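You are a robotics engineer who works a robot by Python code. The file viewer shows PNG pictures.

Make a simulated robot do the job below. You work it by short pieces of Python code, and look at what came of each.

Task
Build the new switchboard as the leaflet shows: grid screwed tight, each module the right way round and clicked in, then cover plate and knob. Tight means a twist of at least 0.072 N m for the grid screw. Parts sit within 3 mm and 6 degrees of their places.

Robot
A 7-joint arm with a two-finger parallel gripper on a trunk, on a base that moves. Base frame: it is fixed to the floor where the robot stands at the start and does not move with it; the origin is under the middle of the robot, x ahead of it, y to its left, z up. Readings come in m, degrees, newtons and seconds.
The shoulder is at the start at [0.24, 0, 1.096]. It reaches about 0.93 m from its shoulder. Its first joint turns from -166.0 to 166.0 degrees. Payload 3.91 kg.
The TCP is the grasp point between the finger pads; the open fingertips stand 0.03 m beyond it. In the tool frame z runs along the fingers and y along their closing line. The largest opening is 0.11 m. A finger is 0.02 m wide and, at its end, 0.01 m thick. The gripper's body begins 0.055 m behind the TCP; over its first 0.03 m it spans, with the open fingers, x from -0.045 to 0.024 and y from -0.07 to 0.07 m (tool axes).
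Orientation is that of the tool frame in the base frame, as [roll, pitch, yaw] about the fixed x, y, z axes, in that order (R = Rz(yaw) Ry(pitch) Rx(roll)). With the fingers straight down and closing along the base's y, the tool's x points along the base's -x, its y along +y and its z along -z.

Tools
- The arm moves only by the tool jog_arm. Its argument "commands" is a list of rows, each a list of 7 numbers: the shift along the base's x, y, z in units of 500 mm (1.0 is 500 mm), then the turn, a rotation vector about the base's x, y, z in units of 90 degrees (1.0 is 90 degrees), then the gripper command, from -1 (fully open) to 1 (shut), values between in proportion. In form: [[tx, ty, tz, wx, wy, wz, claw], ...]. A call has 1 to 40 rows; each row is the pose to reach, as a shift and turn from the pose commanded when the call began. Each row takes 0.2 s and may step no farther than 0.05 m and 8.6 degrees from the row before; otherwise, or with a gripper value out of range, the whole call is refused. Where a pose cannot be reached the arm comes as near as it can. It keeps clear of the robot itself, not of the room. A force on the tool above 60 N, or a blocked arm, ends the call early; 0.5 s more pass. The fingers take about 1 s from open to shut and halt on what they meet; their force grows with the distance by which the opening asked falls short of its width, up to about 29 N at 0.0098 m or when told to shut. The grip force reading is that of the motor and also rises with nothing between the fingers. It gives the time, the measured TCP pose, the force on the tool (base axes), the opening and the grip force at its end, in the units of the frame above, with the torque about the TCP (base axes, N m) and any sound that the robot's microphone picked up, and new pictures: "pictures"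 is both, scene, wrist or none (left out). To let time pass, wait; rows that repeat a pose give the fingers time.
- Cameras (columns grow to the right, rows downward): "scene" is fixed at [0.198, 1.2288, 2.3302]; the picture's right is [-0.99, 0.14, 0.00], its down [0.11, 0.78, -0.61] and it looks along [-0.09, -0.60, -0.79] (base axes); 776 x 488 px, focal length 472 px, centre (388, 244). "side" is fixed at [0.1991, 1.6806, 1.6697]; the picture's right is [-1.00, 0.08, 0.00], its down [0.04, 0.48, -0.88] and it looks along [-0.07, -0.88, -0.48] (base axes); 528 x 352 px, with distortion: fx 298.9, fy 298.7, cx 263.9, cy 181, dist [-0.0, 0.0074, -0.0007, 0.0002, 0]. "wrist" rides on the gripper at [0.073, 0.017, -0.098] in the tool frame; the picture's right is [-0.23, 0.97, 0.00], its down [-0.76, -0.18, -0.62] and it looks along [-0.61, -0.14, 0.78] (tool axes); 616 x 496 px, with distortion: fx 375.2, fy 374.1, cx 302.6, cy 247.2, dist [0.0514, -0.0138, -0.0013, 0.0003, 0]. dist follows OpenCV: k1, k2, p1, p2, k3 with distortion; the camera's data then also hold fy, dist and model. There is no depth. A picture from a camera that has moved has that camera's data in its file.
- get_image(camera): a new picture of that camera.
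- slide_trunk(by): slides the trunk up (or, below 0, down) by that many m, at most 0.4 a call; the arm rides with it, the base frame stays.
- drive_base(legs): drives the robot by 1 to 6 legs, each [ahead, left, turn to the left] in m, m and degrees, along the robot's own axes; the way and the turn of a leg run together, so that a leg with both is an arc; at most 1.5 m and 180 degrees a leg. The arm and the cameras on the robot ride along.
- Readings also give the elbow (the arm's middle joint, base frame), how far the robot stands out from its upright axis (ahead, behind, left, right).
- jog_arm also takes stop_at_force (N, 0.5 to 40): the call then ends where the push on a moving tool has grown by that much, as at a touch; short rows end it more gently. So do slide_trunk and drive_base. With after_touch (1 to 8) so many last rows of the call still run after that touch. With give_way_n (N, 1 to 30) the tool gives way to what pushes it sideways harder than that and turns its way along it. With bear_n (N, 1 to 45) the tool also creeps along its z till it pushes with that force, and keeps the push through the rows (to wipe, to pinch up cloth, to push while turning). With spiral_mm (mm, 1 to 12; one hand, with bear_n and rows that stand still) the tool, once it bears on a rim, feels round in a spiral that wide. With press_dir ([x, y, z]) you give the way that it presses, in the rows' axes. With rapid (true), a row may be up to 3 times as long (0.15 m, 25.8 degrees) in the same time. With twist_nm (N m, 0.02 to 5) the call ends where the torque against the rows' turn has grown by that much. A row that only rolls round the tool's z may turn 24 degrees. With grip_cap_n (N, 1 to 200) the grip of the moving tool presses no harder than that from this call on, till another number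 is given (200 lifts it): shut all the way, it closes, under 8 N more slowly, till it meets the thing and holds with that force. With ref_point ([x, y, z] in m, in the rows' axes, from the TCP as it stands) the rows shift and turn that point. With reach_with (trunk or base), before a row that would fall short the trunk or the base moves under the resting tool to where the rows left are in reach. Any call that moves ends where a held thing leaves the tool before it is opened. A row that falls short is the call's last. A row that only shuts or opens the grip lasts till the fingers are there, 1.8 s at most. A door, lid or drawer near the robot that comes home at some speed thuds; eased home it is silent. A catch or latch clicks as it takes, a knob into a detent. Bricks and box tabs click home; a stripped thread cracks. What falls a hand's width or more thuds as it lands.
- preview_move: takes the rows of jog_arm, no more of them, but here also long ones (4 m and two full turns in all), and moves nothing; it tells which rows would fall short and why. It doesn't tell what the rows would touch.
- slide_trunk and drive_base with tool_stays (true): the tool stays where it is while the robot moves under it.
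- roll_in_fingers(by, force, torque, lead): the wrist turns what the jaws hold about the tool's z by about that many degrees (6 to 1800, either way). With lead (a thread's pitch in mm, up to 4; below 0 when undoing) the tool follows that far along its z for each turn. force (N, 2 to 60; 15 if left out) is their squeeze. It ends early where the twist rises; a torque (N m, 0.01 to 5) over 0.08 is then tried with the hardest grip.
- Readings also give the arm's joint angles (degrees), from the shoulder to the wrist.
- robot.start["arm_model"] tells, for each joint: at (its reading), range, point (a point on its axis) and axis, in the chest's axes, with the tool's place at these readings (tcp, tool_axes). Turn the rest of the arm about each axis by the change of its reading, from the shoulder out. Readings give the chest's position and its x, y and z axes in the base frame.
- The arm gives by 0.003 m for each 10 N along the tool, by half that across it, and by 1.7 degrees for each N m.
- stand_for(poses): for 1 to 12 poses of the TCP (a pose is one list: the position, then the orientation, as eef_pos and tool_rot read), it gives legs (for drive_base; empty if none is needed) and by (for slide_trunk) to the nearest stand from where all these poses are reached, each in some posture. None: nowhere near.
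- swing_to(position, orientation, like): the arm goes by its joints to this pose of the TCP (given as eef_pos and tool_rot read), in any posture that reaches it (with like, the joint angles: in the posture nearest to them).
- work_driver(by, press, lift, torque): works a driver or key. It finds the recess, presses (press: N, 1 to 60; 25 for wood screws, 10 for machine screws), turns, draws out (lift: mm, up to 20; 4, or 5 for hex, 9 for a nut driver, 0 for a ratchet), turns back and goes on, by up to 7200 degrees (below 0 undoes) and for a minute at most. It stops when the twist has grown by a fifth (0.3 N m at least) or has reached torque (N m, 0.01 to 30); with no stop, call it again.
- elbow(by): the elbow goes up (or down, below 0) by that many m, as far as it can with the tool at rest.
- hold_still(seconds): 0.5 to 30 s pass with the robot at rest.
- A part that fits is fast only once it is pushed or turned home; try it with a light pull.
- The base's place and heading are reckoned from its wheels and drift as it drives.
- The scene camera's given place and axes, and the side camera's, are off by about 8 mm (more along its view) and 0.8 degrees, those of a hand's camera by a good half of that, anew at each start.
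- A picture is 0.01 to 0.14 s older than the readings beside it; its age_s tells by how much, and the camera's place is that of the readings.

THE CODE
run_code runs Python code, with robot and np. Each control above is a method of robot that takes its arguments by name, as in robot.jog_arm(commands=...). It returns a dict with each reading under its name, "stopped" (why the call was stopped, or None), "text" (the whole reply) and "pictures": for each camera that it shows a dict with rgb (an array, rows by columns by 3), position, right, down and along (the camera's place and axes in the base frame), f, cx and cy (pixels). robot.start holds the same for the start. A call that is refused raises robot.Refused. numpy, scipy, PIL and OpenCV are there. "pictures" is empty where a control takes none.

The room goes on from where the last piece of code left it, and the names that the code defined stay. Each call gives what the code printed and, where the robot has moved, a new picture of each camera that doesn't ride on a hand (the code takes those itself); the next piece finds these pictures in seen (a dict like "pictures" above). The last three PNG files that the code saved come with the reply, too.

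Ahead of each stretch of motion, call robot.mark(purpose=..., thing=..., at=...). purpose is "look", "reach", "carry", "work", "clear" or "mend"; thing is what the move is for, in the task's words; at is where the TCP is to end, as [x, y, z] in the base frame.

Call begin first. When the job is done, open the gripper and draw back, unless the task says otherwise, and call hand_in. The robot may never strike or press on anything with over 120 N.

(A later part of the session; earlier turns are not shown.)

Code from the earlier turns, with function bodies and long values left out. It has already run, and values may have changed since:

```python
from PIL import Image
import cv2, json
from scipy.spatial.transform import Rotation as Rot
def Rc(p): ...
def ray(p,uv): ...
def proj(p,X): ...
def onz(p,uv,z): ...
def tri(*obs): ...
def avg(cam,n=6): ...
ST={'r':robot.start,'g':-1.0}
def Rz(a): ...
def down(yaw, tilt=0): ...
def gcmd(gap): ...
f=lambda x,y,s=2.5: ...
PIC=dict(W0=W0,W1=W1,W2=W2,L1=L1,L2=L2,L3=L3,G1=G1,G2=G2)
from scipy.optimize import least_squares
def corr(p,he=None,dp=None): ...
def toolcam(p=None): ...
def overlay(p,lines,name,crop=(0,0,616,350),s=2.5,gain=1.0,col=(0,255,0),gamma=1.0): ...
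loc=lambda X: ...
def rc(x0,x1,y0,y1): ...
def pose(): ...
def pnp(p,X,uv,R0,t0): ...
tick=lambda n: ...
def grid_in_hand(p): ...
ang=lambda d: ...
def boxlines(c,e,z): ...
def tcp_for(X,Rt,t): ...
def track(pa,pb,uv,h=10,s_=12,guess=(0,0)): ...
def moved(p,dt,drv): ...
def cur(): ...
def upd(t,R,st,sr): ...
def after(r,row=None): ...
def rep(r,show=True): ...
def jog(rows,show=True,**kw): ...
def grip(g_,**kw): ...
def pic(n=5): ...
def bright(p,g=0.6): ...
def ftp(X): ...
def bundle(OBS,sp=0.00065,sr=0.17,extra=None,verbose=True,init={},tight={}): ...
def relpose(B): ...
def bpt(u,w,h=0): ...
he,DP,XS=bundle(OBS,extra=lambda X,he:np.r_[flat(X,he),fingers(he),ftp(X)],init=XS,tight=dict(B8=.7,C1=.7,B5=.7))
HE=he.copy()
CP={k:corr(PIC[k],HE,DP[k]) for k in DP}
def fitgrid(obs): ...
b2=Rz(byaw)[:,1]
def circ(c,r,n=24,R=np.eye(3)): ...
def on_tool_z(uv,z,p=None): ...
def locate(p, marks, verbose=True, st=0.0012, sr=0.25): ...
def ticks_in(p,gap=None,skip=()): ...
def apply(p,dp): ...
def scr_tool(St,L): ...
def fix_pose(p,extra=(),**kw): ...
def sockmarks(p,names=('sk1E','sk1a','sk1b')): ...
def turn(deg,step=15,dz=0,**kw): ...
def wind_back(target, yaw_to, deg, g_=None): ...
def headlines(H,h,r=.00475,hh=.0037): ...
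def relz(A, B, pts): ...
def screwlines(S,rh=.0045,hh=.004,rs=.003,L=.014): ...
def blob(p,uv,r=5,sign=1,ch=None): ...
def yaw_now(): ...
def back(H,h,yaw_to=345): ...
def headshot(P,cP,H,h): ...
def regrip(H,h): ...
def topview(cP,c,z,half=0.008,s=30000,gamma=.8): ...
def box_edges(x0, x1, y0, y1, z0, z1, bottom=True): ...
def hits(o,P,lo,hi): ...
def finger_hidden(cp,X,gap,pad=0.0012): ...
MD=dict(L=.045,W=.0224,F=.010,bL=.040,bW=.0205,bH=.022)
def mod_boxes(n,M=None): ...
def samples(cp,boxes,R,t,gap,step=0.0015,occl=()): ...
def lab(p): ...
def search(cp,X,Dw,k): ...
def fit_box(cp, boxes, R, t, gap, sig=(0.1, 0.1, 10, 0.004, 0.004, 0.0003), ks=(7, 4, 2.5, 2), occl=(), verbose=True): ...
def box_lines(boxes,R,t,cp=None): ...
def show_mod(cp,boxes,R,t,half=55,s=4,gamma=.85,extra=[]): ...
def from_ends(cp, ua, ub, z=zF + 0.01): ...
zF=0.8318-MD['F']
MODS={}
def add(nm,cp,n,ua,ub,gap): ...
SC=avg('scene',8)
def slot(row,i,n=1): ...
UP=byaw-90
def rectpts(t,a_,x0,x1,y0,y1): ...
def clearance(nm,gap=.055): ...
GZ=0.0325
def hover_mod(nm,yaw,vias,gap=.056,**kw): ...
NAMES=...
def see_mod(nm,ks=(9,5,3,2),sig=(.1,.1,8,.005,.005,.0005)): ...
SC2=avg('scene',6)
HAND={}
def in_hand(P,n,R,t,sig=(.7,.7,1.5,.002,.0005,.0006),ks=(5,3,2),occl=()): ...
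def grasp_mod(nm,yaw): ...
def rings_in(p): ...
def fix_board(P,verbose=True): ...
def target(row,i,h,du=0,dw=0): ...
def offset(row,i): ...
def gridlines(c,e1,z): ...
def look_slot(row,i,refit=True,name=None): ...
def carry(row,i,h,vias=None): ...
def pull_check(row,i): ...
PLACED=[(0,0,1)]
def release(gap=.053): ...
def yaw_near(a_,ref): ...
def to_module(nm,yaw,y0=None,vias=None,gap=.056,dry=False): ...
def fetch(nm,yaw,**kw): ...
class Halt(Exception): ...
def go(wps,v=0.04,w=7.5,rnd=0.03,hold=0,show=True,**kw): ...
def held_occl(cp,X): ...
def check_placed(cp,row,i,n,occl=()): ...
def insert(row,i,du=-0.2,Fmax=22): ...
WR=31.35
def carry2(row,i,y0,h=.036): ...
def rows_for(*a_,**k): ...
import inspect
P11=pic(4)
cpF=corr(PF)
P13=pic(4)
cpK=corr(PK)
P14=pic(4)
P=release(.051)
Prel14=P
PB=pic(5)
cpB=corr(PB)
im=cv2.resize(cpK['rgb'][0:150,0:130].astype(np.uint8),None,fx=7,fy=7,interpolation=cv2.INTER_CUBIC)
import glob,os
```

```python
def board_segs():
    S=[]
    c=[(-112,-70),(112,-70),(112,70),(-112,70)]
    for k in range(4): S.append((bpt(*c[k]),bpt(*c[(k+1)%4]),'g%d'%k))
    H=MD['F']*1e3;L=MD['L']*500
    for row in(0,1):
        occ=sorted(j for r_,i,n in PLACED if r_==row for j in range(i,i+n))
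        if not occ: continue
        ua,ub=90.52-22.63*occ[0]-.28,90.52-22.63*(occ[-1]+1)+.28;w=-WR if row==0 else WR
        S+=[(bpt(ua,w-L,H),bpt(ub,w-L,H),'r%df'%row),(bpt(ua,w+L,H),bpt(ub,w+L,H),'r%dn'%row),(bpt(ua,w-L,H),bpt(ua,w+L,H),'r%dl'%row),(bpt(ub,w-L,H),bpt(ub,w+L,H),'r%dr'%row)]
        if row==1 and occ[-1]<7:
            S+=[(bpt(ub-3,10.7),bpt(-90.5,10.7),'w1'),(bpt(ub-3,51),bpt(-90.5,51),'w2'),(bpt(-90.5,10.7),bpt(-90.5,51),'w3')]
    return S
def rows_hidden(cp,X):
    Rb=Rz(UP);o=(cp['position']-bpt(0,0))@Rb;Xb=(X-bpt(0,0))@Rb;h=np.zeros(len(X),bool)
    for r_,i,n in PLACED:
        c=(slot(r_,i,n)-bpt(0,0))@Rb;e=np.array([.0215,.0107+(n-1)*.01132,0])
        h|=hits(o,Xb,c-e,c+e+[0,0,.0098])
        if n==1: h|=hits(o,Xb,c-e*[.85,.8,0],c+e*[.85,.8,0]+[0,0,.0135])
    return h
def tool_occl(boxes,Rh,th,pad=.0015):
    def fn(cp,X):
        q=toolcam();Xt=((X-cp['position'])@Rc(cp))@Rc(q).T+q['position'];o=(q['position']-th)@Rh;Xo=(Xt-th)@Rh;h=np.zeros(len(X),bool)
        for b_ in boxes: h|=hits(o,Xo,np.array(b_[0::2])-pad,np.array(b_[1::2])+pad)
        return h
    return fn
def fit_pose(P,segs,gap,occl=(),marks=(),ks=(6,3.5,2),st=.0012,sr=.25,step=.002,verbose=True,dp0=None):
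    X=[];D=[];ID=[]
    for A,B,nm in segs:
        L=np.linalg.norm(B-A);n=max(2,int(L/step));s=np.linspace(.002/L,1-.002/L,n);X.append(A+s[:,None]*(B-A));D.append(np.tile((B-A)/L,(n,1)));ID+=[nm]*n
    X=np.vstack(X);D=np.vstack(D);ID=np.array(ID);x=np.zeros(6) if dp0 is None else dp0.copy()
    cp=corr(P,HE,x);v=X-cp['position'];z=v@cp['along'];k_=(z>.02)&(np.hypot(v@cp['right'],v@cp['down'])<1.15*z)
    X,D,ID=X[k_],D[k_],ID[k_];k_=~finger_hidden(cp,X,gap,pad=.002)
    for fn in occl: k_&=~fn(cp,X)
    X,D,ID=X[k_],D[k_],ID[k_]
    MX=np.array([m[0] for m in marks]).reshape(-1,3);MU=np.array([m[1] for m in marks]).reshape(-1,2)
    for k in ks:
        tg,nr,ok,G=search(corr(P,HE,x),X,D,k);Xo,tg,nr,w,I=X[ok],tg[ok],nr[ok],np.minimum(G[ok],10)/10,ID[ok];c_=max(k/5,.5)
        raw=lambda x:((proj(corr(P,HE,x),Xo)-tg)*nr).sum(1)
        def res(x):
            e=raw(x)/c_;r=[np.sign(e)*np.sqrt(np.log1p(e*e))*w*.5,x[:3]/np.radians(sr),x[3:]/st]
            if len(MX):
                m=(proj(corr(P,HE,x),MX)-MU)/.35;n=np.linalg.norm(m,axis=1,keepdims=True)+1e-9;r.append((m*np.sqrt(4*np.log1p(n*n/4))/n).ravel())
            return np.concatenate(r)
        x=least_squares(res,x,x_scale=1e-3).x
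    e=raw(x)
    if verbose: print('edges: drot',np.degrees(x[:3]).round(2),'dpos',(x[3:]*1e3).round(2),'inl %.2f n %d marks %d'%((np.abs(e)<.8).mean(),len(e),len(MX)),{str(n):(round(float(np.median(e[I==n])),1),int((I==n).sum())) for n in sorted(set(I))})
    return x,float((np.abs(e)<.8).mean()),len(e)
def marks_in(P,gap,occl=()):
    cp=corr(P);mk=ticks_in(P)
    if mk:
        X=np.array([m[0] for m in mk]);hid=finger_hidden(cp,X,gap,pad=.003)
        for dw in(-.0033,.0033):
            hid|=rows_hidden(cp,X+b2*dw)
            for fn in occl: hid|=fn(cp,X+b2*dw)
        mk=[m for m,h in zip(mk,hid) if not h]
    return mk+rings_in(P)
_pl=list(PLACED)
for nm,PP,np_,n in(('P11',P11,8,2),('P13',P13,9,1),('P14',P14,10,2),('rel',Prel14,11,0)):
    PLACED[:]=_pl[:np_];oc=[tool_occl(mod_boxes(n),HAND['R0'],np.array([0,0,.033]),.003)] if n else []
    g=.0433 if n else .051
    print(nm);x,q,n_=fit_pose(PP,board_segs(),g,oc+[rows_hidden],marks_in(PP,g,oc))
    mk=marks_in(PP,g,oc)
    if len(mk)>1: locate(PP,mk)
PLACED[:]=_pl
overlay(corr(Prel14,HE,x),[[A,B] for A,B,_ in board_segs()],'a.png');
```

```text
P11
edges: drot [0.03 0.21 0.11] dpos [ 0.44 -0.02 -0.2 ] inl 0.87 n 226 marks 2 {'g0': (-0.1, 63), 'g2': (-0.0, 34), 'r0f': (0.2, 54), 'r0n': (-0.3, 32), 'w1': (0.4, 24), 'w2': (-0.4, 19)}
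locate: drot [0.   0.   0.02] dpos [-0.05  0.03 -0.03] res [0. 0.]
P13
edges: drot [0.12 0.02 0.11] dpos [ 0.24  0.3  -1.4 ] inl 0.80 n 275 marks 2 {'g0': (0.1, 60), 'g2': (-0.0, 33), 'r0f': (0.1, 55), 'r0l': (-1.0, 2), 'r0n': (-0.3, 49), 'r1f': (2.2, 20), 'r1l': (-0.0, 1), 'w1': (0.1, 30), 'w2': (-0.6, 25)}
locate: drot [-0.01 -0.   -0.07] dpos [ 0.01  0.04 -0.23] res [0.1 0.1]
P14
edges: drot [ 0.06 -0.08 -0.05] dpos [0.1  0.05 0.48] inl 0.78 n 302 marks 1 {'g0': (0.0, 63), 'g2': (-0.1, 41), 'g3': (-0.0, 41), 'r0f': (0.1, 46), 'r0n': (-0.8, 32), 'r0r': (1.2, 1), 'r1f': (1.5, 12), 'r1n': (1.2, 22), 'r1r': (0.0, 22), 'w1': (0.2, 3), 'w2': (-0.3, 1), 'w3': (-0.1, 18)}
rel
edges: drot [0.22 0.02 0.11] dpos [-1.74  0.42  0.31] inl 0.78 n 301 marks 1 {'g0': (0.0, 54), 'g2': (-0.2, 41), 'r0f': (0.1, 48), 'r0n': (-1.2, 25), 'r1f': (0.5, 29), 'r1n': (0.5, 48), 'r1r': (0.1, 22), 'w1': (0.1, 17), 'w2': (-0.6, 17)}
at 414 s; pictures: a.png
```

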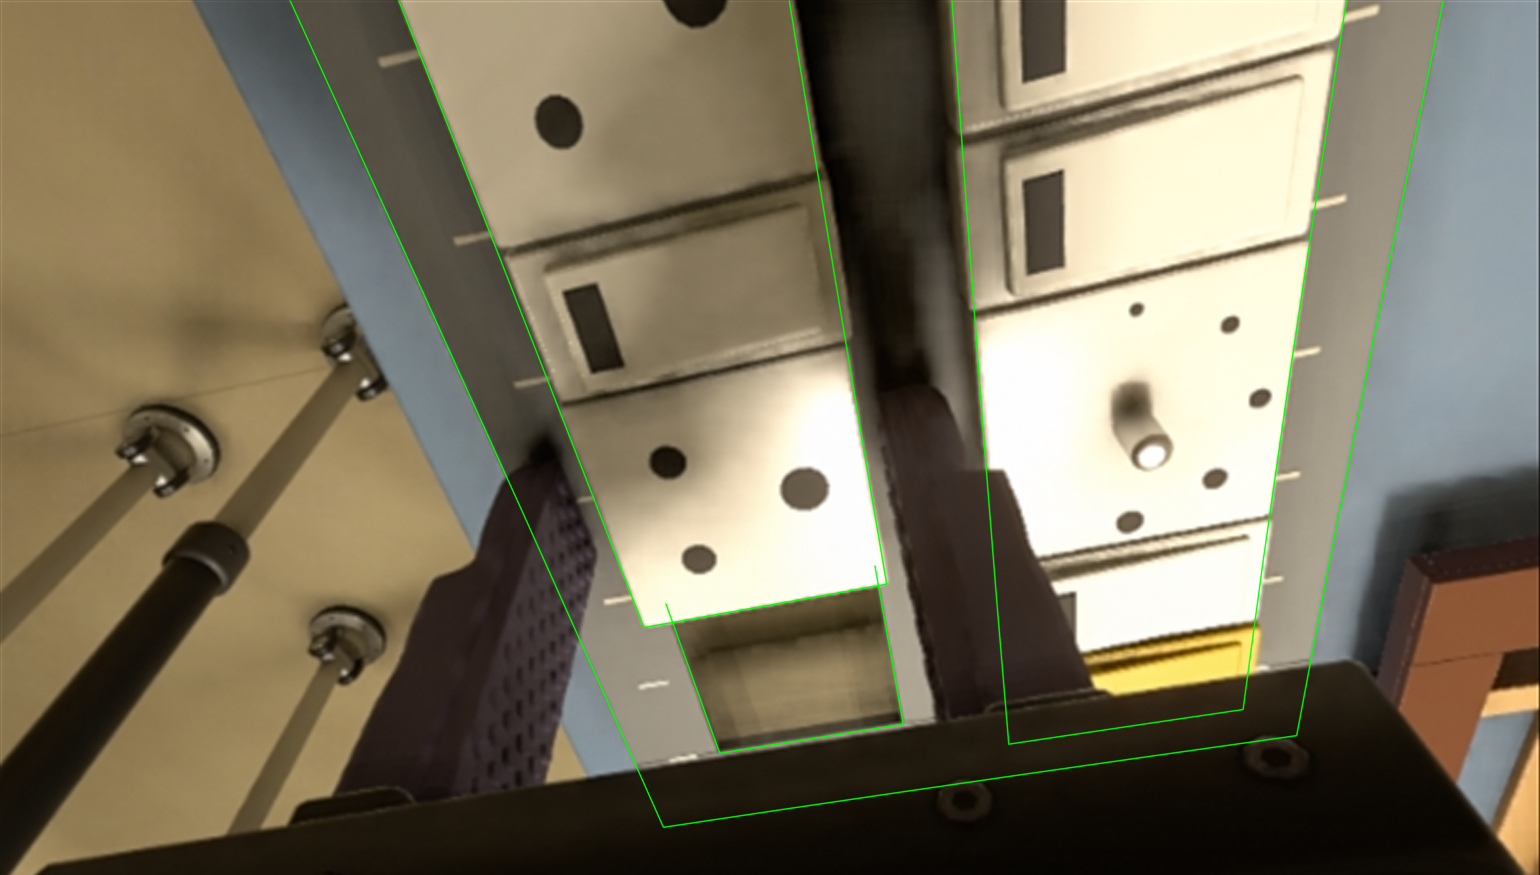

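```python
fix_board_old=fix_board
def fix_board(P,verbose=True):
    g=ST['r']['finger_gap'];oc=[tool_occl(mod_boxes(HAND['n']),HAND['R'],HAND['t'],.002)] if (ST['g']>.9 or g<.052) and HAND.get('n') else []
    x,q,n=fit_pose(P,board_segs(),g,oc+[rows_hidden],marks_in(P,g,oc),verbose=verbose)
    if q<.55 or n<60: print('  poor board fit',q,n);return corr(P)
    return apply(P,x)
robot.mark(purpose='reach',thing=NAMES['blue'],at=(MODS['blue'][0]+[0,0,GZ]).tolist())
ims=grasp_mod('blue',168.7)
PB2=pic(5);CP['BL2']=corr(PB2)
Image.fromarray(np.hstack(ims)).save('a.png')
if ST['g']>0.9:
    carry2(1,6,168.7); im,o=look_slot(1,6,name='b.png')
```

```text
fit: n 133 inl 0.95 d [ 0.3  -0.8  -0.58] rot [-0.   -0.01  0.1 ]
  blue [0.7784 0.2121 0.821 ] heading -101.5 in tool [-0.2   1.81 32.53]
t 415.9 est [0.7782 0.2119 0.8537] yaw 168.65 lean [-0.05 -0.05] F [-1.1, -0.4, 0.4] M [0.02, -0.02, 0.01] gap 0.0432 gf 28.5 q [-67, 91, 94, 107, 90, 86, -29] | stopped: None
  in hand [-0.66  0.24 33.18] turn [-0.05  0.3   0.08] inl 0.85 n 104
t 419.1 est [0.6936 0.3833 0.9212] yaw -100.29 lean [-0.21 -0.01] F [-0.3, 0.4, 0.0] M [-0.02, -0.03, -0.02] gap 0.0432 gf 28.7 q [-90, 98, 90, 108, 82, 88, -97] | stopped: None
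edges: drot [ 0.22 -0.05  0.08] dpos [-0.39 -1.2   0.2 ] inl 0.76 n 287 marks 2 {'g0': (0.2, 47), 'g2': (-0.2, 39), 'g3': (0.0, 46), 'r0f': (0.8, 38), 'r0n': (-0.4, 32), 'r0r': (1.4, 15), 'r1f': (1.3, 22), 'r1n': (0.2, 29), 'r1r': (-0.6, 19)}
  in hand [-0.6   0.17 32.78] turn [-0.01  0.76  0.37] inl 0.81 n 132
  module - slot: u -0.90 w -0.31 h 33.85 rot [ 0.93  0.18 -0.45]
at 419 s; pictures: scene, side, a.png, b.png
```

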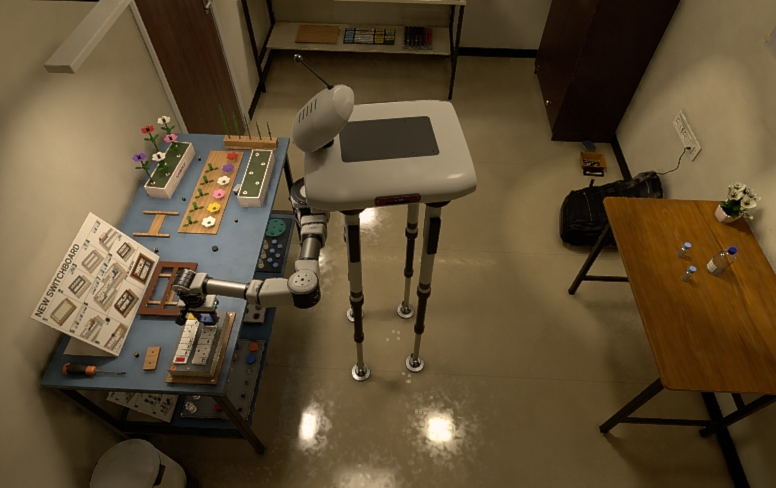

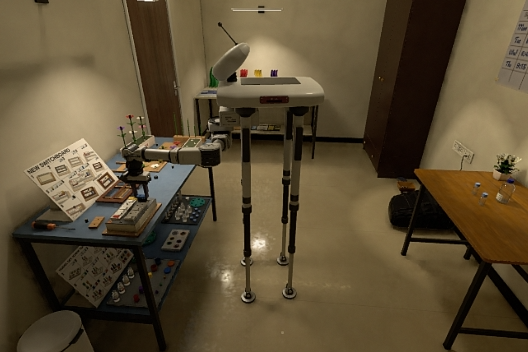

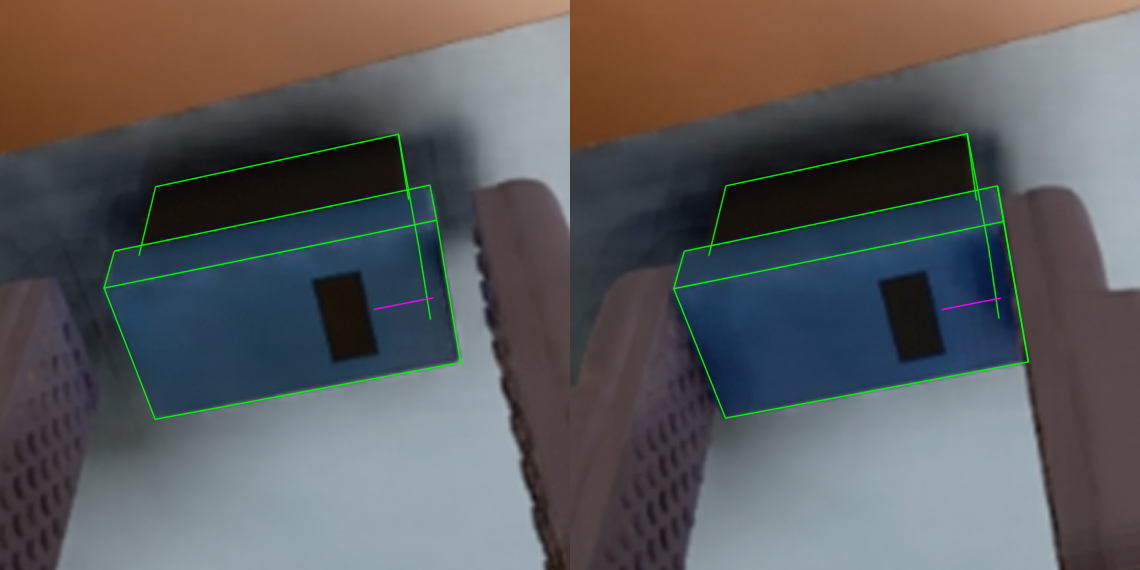

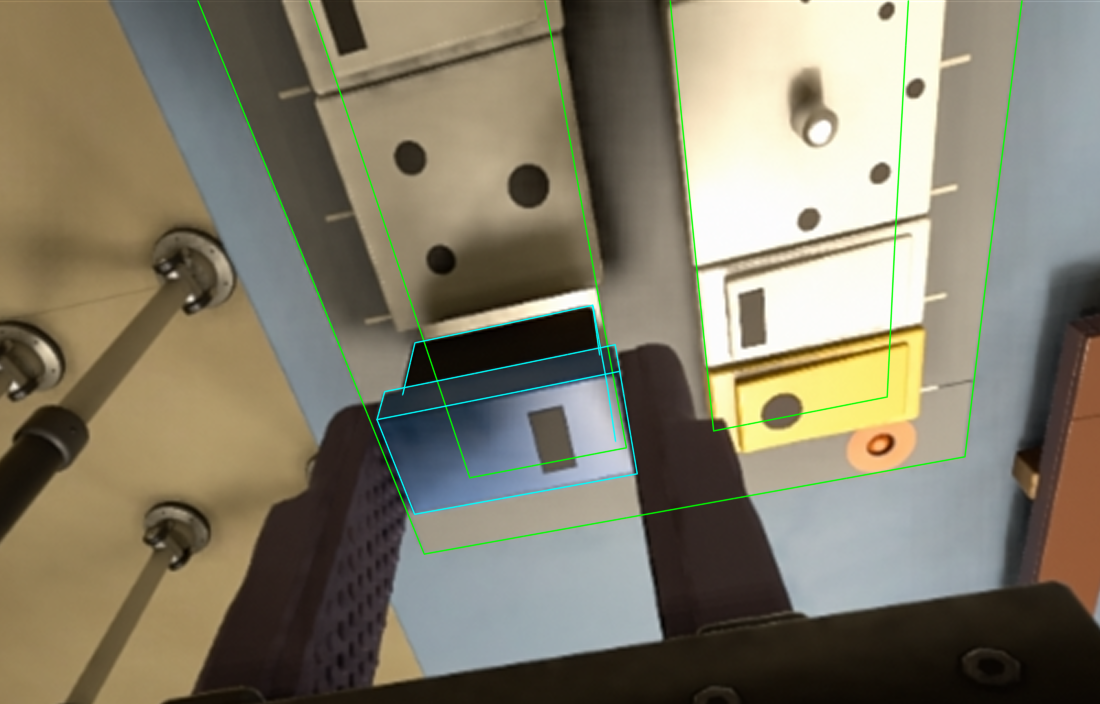

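```python
P16=pic(4);CP['sp4']=fix_board(P16,False)
insert(1,6,du=0.1); P=release(.051)
check_placed(fix_board(P,False),1,6,1)
S=avg('scene',12)
im=cv2.resize(S['rgb'][150:235,195:290].astype(np.uint8),None,fx=12,fy=12,interpolation=cv2.INTER_CUBIC)
Image.fromarray(im).save('a.png')
```

```text
module - slot: u -1.17 w -0.27 h 33.73 rot [ 1.09  0.12 -0.4 ]
t 420.5 est [0.6939 0.3853 0.9041] yaw -99.91 lean [-0.29 -0.95] F [-0.3, -2.1, 1.0] M [-0.1, 0.0, -0.04] gap 0.0432 gf 28.7 q [-90, 97, 91, 107, 83, 87, -97] | stopped: None
edges: drot [ 0.1  -0.    0.08] dpos [-0.58 -1.01 -0.33] inl 0.79 n 268 marks 2 {'g0': (0.2, 49), 'g2': (-0.2, 36), 'g3': (-0.1, 47), 'r0f': (0.1, 32), 'r0n': (-0.4, 28), 'r0r': (1.5, 1), 'r1f': (1.5, 24), 'r1n': (0.2, 31), 'w3': (-0.0, 20)}
  module - slot: u 0.71 w -0.10 h 16.24 rot [-0.13  0.13 -0.09]
t 422.8 est [0.6932 0.3841 0.8882] yaw -99.89 lean [ 0.22 -0.5 ] F [2.0, -2.0, 12.2] M [-0.05, -0.08, 0.01] gap 0.0432 gf 28.9 q [-90, 96, 93, 108, 85, 85, -97] | stopped: None
   > heard: snap
edges: drot [ 0.13 -0.    0.08] dpos [-0.82 -0.98 -0.94] inl 0.78 n 271 marks 2 {'g0': (0.1, 50), 'g2': (-0.1, 36), 'g3': (-0.0, 46), 'r0f': (0.2, 33), 'r0n': (-0.6, 24), 'r0r': (2.0, 1), 'r1f': (1.5, 24), 'r1n': (0.1, 31), 'w2': (-0.7, 6), 'w3': (-0.1, 20)}
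  module - slot: u -0.29 w 0.45 h -0.28 rot [ 0.44 -0.29 -0.05]
t 423.5 est [0.6932 0.3842 0.8882] yaw -99.88 lean [ 0.13 -0.5 ] F [3.1, -1.2, -5.9] M [0.0, -0.1, -0.03] gap 0.0432 gf 29.2 q [-90, 96, 93, 108, 85, 85, -98] | stopped: None
edges: drot [0.13 0.02 0.12] dpos [-0.8  -1.06 -0.98] inl 0.79 n 270 marks 2 {'g0': (0.1, 50), 'g2': (-0.1, 36), 'g3': (-0.0, 46), 'r0f': (0.1, 32), 'r0n': (-0.6, 24), 'r0r': (1.9, 1), 'r1f': (1.5, 24), 'r1n': (0.1, 31), 'w2': (-0.6, 6), 'w3': (-0.1, 20)}
  module - slot: u -0.31 w 0.42 h -0.39 rot [ 0.41 -0.19 -0.02]
  placed (1, 6) u 0.83 w 0.33 h 1.25 [-0.6  -0.02  0.23] inl 0.96 n 99
at 425 s; pictures: scene, side, c.png, a.png
```

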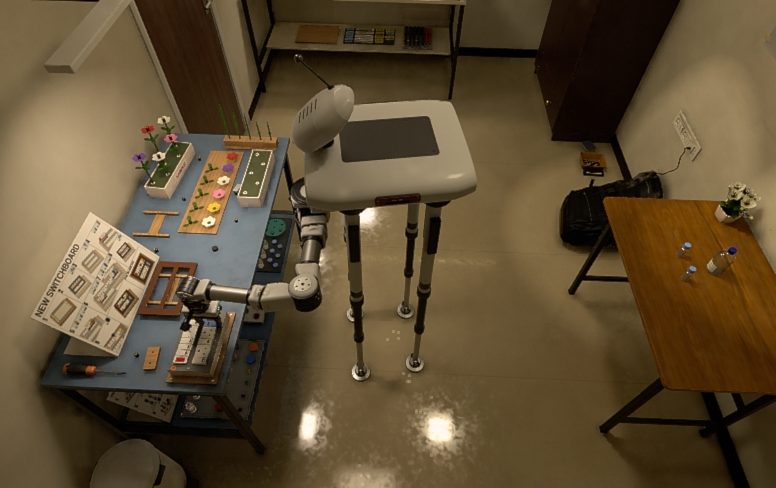

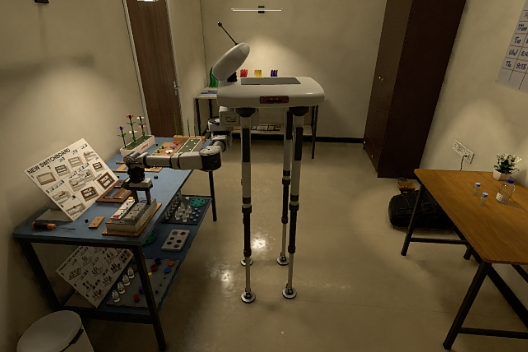

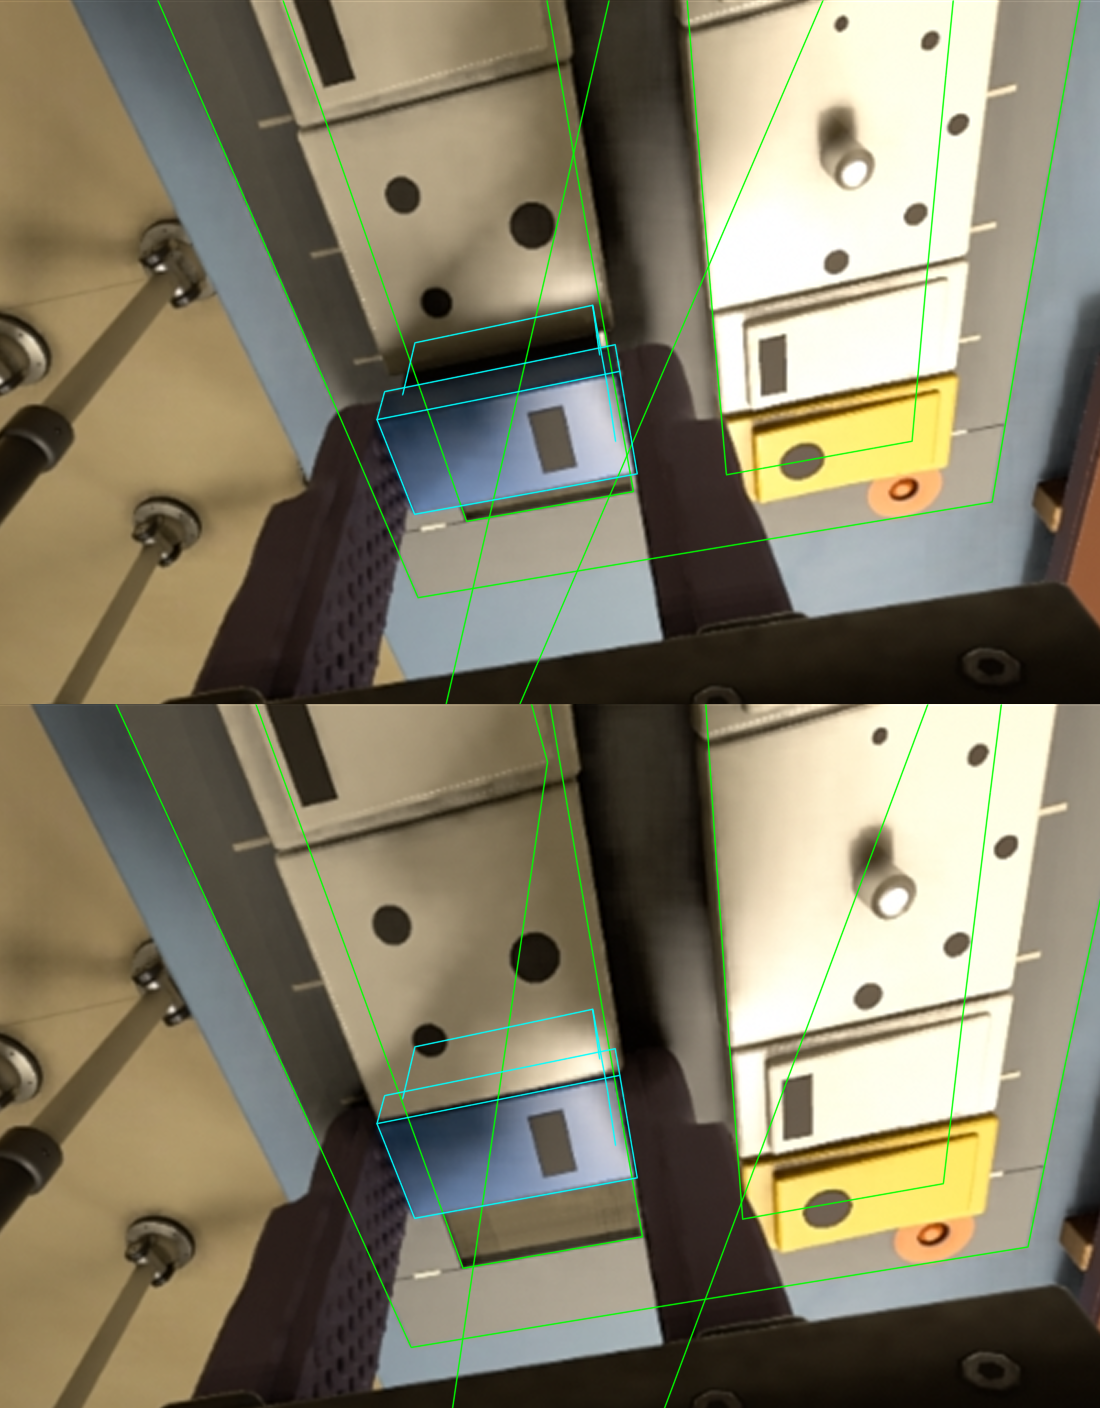

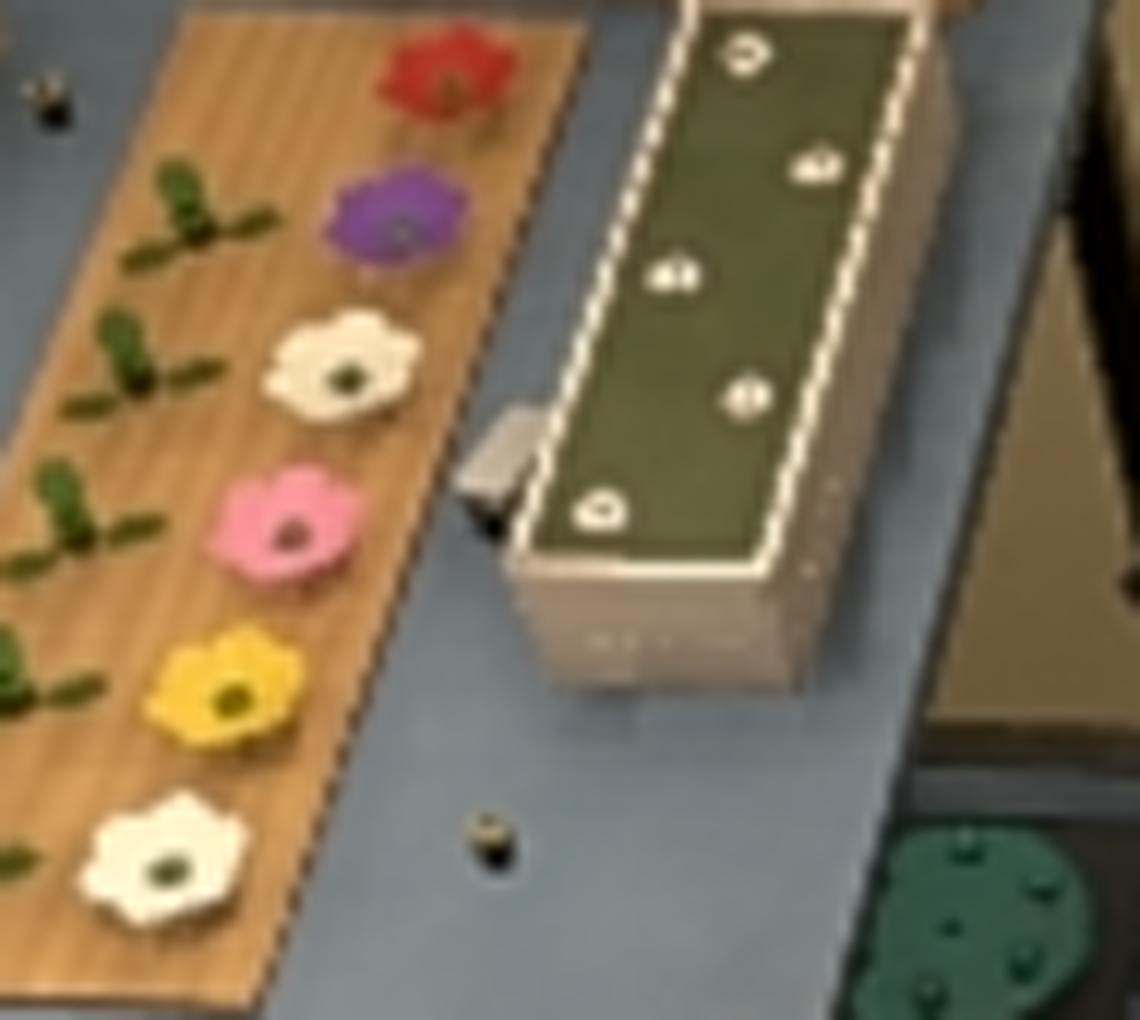

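```python
print({k:(v if k!='rgb' else v.shape) for k,v in SC.items()}); print({k:(v if k!='rgb' else v.shape) for k,v in SC2.items()})
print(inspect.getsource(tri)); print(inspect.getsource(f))
sp=lambda x,y:np.array([195+(x+.5)/12-.5,150+(y+.5)/12-.5])
for C in(SC,SC2):
    print('check knob',onz(C,np.array([215,247.5]),.81),'cyl',onz(C,sp(492,858),.80))
    print('planter corner',tri([(C,sp(772,574)),(cpF,f(990,315,2))]) if True else '')
    print('bottom',onz(C,sp(800,688),.7995),onz(C,sp(555,685),.7995),onz(cpF,f(885,195,2),.7995),onz(cpF,f(830,0,2),.7995))
    print('grey',[onz(C,sp(*p),.8318).round(4) for p in[(455,482),(492,498),(520,405),(556,420)]])
    print('board',onz(C,sp(255,1003),.81),onz(C,sp(590,22),.81))
```

```text
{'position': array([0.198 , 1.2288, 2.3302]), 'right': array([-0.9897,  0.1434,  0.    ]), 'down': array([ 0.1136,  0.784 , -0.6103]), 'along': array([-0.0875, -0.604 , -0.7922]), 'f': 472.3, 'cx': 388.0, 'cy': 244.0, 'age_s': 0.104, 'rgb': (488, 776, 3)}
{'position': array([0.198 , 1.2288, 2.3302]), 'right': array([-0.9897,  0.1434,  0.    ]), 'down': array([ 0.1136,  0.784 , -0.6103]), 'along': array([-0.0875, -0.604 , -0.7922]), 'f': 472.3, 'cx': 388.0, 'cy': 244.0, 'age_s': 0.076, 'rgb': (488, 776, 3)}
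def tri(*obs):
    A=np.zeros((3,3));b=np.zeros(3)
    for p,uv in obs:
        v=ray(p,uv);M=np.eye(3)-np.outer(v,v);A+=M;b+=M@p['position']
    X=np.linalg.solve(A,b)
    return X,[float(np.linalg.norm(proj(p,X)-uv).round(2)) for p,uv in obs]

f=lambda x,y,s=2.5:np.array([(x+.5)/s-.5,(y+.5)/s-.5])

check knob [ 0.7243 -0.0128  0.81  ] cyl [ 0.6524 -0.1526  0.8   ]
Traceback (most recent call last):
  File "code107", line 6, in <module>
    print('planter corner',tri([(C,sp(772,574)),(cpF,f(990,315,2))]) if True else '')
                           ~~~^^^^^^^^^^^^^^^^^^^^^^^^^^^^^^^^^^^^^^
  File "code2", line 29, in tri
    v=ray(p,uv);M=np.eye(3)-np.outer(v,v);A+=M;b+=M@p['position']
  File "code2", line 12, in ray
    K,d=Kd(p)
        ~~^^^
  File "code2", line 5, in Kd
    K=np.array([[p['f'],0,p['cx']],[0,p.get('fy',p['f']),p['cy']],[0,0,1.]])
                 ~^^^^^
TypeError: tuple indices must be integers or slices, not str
at 425 s; pictures: none, as the robot has not moved
```

```python
print({k:XS[k].round(4) for k in('cyl1','cyl2','knob','covc','woodc','hold1','ringL')})
im=cv2.resize(S['rgb'][190:400,110:290].astype(np.uint8),None,fx=6,fy=6,interpolation=cv2.INTER_CUBIC)
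Image.fromarray(im).save('a.png')
print('cyl from wrist',onz(cpF,f(362,5,2),.815),onz(cpF,f(365,5,2),.82))
print('planter bottom',onz(cpF,f(885,195,2),.7995),onz(cpF,f(830,0,2),.7995))
for z in(.85,.86,.87,.88): print(z,onz(cpF,f(990,315,2),z),onz(cpF,f(918,0,2),z),onz(cpF,f(1232,215,2),z))
```

```text
{'cyl1': array([ 0.9588, -0.0117,  0.8159]), 'cyl2': array([0.9534, 0.439 , 0.8161]), 'knob': array([0.7277, 0.0065, 0.8097]), 'covc': array([0.825 , 0.3105, 0.8251]), 'woodc': array([ 0.887 , -0.0982,  0.8067]), 'hold1': array([0.8768, 0.4195, 0.8125]), 'ringL': array([ 0.9501, -0.0422,  0.8171])}
cyl from wrist [ 0.6527 -0.1306  0.815 ] [ 0.652  -0.1325  0.82  ]
planter bottom [ 0.5503 -0.1955  0.7995] [ 0.5941 -0.2032  0.7995]
0.85 [ 0.54   -0.1972  0.85  ] [ 0.598  -0.2072  0.85  ] [ 0.5322 -0.2371  0.85  ]
0.86 [ 0.5473 -0.1959  0.86  ] [ 0.6011 -0.2051  0.86  ] [ 0.54   -0.2329  0.86  ]
0.87 [ 0.5545 -0.1946  0.87  ] [ 0.6042 -0.2031  0.87  ] [ 0.5479 -0.2287  0.87  ]
0.88 [ 0.5618 -0.1933  0.88  ] [ 0.6072 -0.2011  0.88  ] [ 0.5557 -0.2245  0.88  ]
at 425 s; pictures: a.png
```

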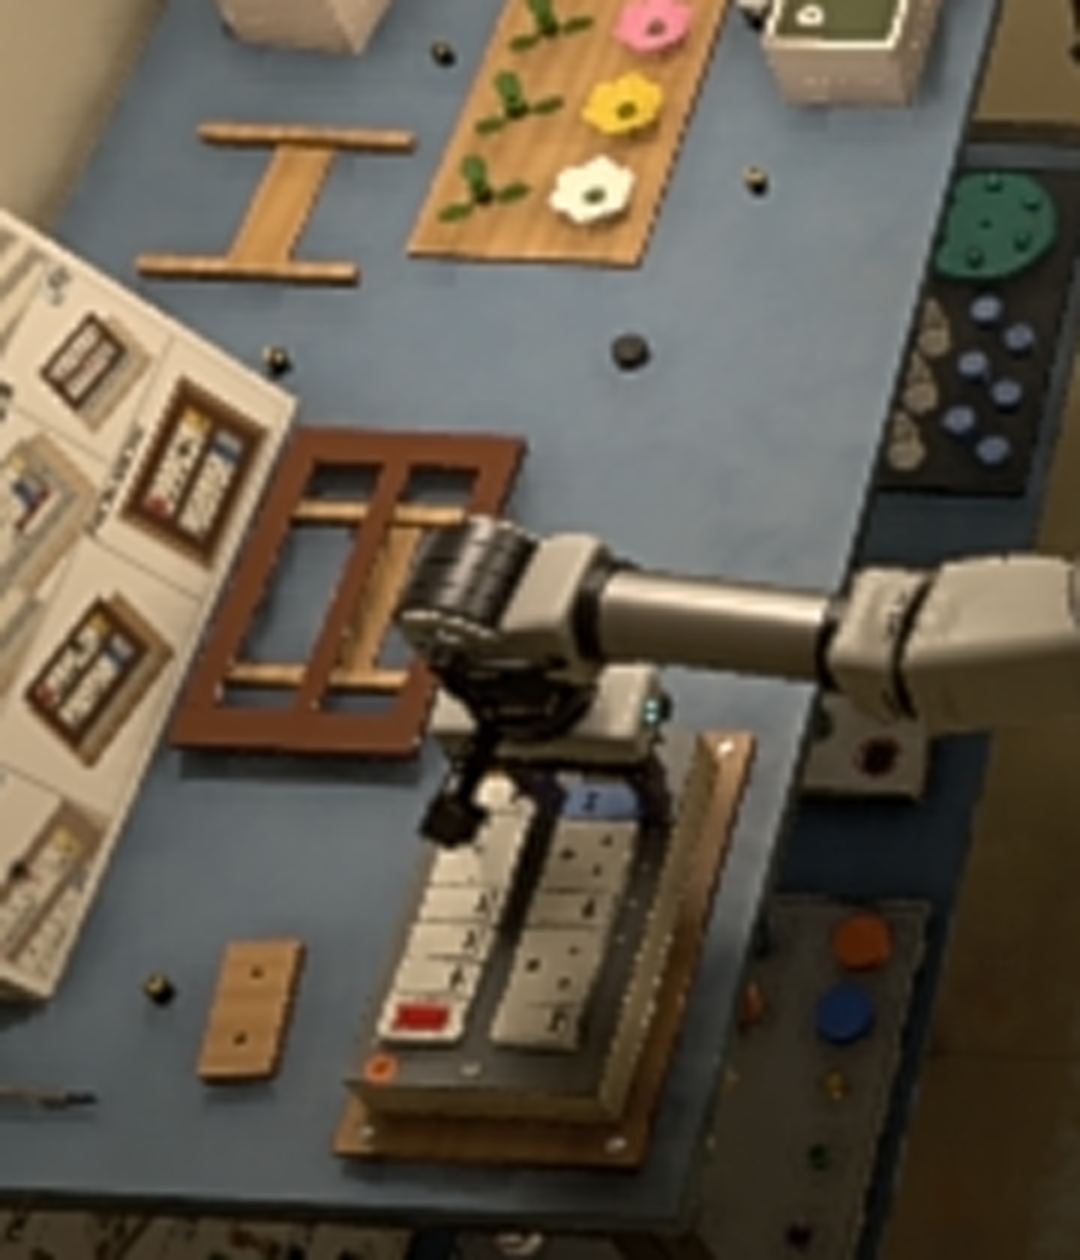

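```python
s6=lambda x,y:np.array([110+(x+.5)/6-.5,190+(y+.5)/6-.5])
pts=[(XS['knob'],s6(629,348)),(XS['cyl1'],s6(274,354)),(XS['cyl2'],s6(156,984)),(np.array([.6527,-.1306,.816]),s6(754,175)),(XS['hold1'],s6(256,972)),
     (bpt(103.8,-50),s6(380,1068)),(bpt(103.8,0,3.8),s6(470,1069)),(slot(0,0)+[0,0,.0115],s6(421,1017)),(XS['covc'],s6(416,750)),(np.array([.5503,-.1955,.7995]),s6(908,103))]
def camfix(C,x):
    q=dict(C);R=Rot.from_rotvec(x[:3]).as_matrix()@Rc(C);q['position']=C['position']+x[3:];q['right'],q['down'],q['along']=R.T;return q
X=np.array([p[0] for p in pts]);U=np.array([p[1] for p in pts])
x=least_squares(lambda x:np.r_[(proj(camfix(S,x),X)-U).ravel()/.3,x[:3]/np.radians(.8),x[3:]/.01],np.zeros(6),x_scale=1e-3,loss='soft_l1').x
SF=camfix(S,x);print(np.degrees(x[:3]),x[3:],(proj(SF,X)-U).round(1).tolist())
print('planter corner',tri((SF,sp(772,574)),(cpF,f(990,315,2))))
zp=tri((SF,sp(772,574)),(cpF,f(990,315,2)))[0][2]
print('top',[onz(SF,sp(*p),zp).round(4) for p in[(510,572),(772,574),(685,5),(930,8)]])
print('bottom',onz(SF,sp(800,688),.7995),onz(SF,sp(555,685),.7995))
print('grey',[onz(SF,sp(*p),.8318).round(4) for p in[(455,482),(492,498),(520,405),(556,420)]])
print('board',onz(SF,sp(255,1003),.805),onz(SF,sp(590,22),.805))
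print('cover',[onz(SF,s6(*p),.825).round(4) for p in[(416,750),(170,742),(297,428),(527,438)]])
print('flowers',[onz(SF,sp(*p),.815).round(4) for p in[(345,365),(287,522),(228,685)]])
```

```text
[0.3259 0.0024 0.686 ] [-0.0102 -0.0027 -0.0036] [[-0.0, -0.3], [-0.1, 0.2], [-0.5, -0.1], [-0.1, -0.2], [7.2, -5.6], [0.2, -0.0], [-0.0, 0.0], [0.1, 0.2], [-1.1, 0.2], [0.3, 0.6]]
planter corner (array([ 0.5473, -0.1961,  0.8606]), [0.1, 1.27])
top [array([ 0.6384, -0.2096,  0.8606]), array([ 0.5471, -0.1966,  0.8606]), array([ 0.5898, -0.5011,  0.8606]), array([ 0.4968, -0.4871,  0.8606])]
bottom [ 0.5503 -0.1981  0.7995] [ 0.6378 -0.2111  0.7995]
grey [array([ 0.6697, -0.2856,  0.8318]), array([ 0.6559, -0.2757,  0.8318]), array([ 0.6487, -0.3221,  0.8318]), array([ 0.6351, -0.3126,  0.8318])]
board [ 0.7301 -0.071   0.805 ] [ 0.642  -0.5613  0.805 ]
cover [array([0.8214, 0.31  , 0.825 ]), array([0.9681, 0.2852, 0.825 ]), array([0.9294, 0.0582, 0.825 ]), array([0.7808, 0.0858, 0.825 ])]
flowers [array([ 0.7199, -0.3692,  0.815 ]), array([ 0.7346, -0.2901,  0.815 ]), array([ 0.7488, -0.2117,  0.815 ])]
at 425 s; pictures: none, as the robot has not moved
```

```python
MODS['grey']=(np.array([0.6525,-0.299,zF]),60.0,1)
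t,R=cur();y0=yaw_now();tm=MODS['grey'][0];yaw=150
robot.mark(purpose='reach',thing=NAMES['grey'],at=(tm+[0,0,GZ]).tolist())
W=[(t+[0,0,.035],None)]+[(np.r_[t[:2]*(1-s)+tm[:2]*s,.945],down(y0+(yaw-y0)*s)) for s in(.33,.66)]+[(np.r_[tm[:2]+[.004,-.002],.935],down(yaw),gcmd(.053)),(np.r_[tm[:2]+[.004,-.002],.902],down(yaw),gcmd(.053))]
go(W,v=0.042,w=8.2,rnd=0.02)
im,inf=see_mod('grey',ks=(12,7,4,2),sig=(.1,.1,8,.006,.006,.0005))
PG=pic(5);cpG=corr(PG);Image.fromarray(PG['rgb'][:380].astype(np.uint8)).resize((1540,950),Image.LANCZOS).save('b.png')
Image.fromarray(im).save('a.png')
```

```text
t 429.4 est [ 0.6562 -0.2999  0.9021] yaw 149.62 lean [0.02 0.09] F [-0.6, -0.3, -0.1] M [-0.04, 0.0, 0.01] gap 0.0535 gf 0.0 q [1, 98, 93, 96, 82, 86, -66] | stopped: None
 fit: n 170 inl 1.00 d [ 0.62 -2.83 -0.06] rot [-0.   -0.01  2.46]
  grey [ 0.6531 -0.3018  0.8215] heading 62.5 in tool [-1.59  3.36 80.65]
at 429 s; pictures: scene, side, b.png, a.png
```

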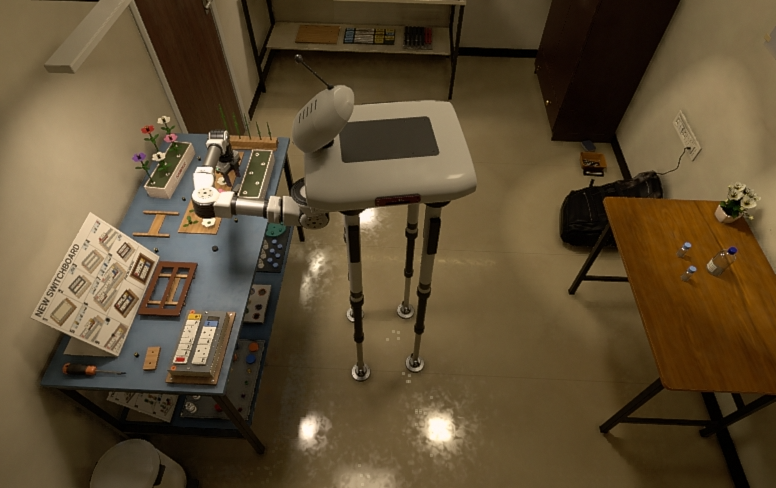

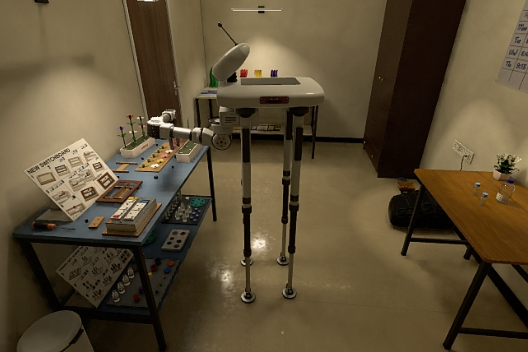

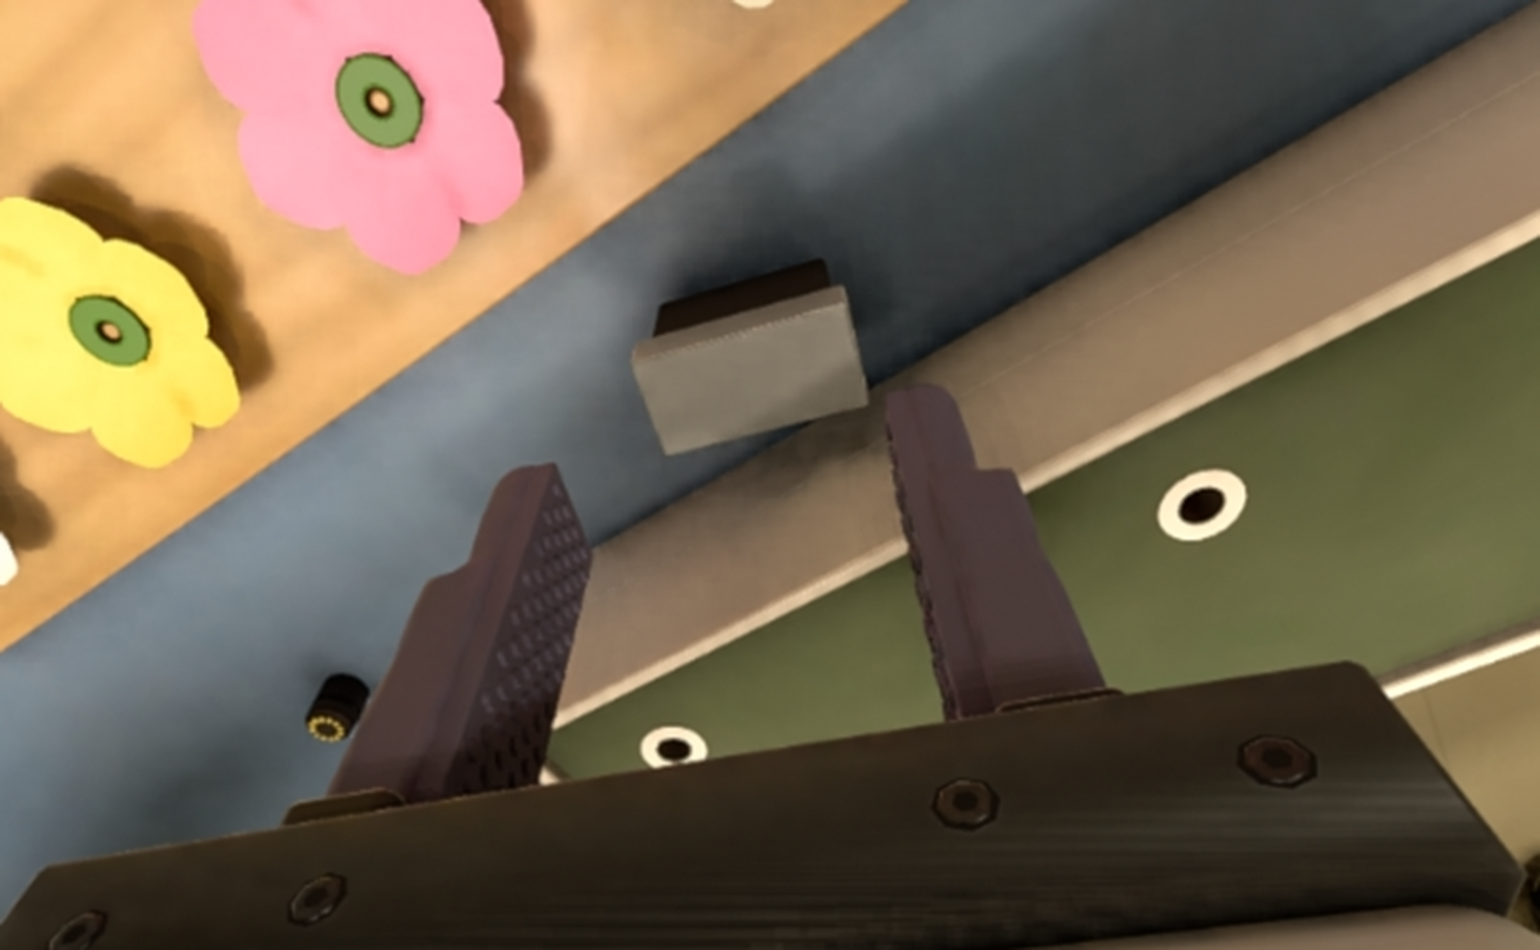

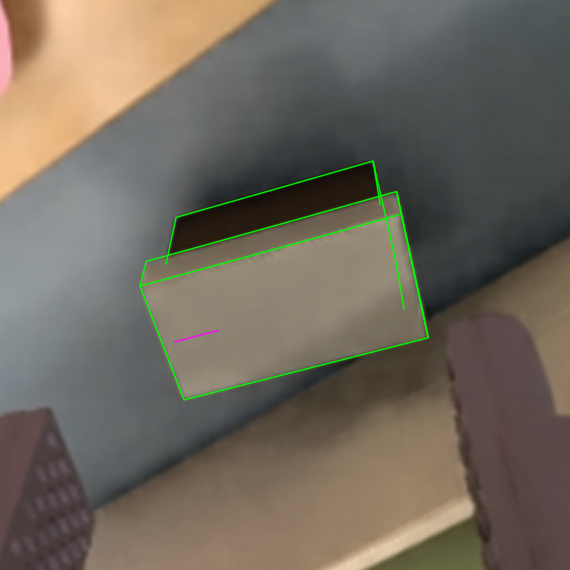

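```python
tm,a_,n=MODS['grey'];Rg=down(a_+90)
B=[onz(cpG,f(*p),.7995) for p in[(595,547),(870,390),(1520,5)]]
T=[onz(cpG,f(*p),.8606) for p in[(560,715),(900,543),(1030,482),(1540,214)]]
print([b.round(4) for b in B]);print([b.round(4) for b in T])
for L in(B,T):
    d=(L[-1]-L[0]);d/=np.linalg.norm(d);nrm=np.array([-d[1],d[0],0]);nrm*=np.sign(nrm[0])
    for gap in(.050,.053):
        for sx in(0,.002,.003):
            c=[tm+Rg@np.array([sx+x,s*(gap/2+.0008+th),0]) for s in(-1,1) for x,th in((-.0115,.018),(-.010,.011))]
            print(gap,sx,[round(float((q-L[0])@nrm*1e3),1) for q in c])
# finger profile: outer edge points on the +x face
q=toolcam()
def on_tool_x(uv,x):
    v=ray(q,uv);return q['position']+v*(x-q['position'][0])/v[0]
for p in[(887,392),(950,390),(975,468),(1012,470),(1040,555),(1100,690),(555,465),(510,470),(470,560),(430,580),(328,797)]:
    print(p,(on_tool_x(f(*p),.010)*1e3).round(1))
```

```text
[array([ 0.6371, -0.228 ,  0.7995]), array([ 0.6217, -0.3111,  0.7995]), array([ 0.5983, -0.4447,  0.7995])]
[array([ 0.6345, -0.2256,  0.8606]), array([ 0.6193, -0.3093,  0.8606]), array([ 0.6138, -0.3347,  0.8606]), array([ 0.6011, -0.4139,  0.8606])]
0.05 0 [30.9, 30.2, 4.7, 8.2]
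0.05 0.002 [32.8, 32.1, 6.6, 10.1]
0.05 0.003 [33.8, 33.1, 7.6, 11.1]
0.053 0 [31.3, 30.7, 4.3, 7.8]
0.053 0.002 [33.2, 32.6, 6.2, 9.7]
0.053 0.003 [34.2, 33.5, 7.1, 10.6]
0.05 0 [33.9, 33.2, 7.5, 11.1]
0.05 0.002 [35.8, 35.1, 9.4, 13.0]
0.05 0.003 [36.7, 36.0, 10.4, 13.9]
0.053 0 [34.3, 33.6, 7.1, 10.6]
0.053 0.002 [36.2, 35.5, 9.0, 12.5]
0.053 0.003 [37.2, 36.5, 9.9, 13.5]
(887, 392) [10.  28.2 30.4]
(950, 390) [10.  37.5 26.6]
(975, 468) [10.  37.   2.8]
(1012, 470) [10.  41.4  0.5]
(1040, 555) [ 10.   40.6 -18.8]
(1100, 690) [ 10.   40.9 -41.7]
(555, 465) [ 10.  -27.2  29. ]
(510, 470) [ 10.  -35.4  30.5]
(470, 560) [ 10.  -36.    4.5]
(430, 580) [ 10.  -41.2   1.1]
(328, 797) [ 10.  -41.5 -39.2]
at 429 s; pictures: none, as the robot has not moved
```

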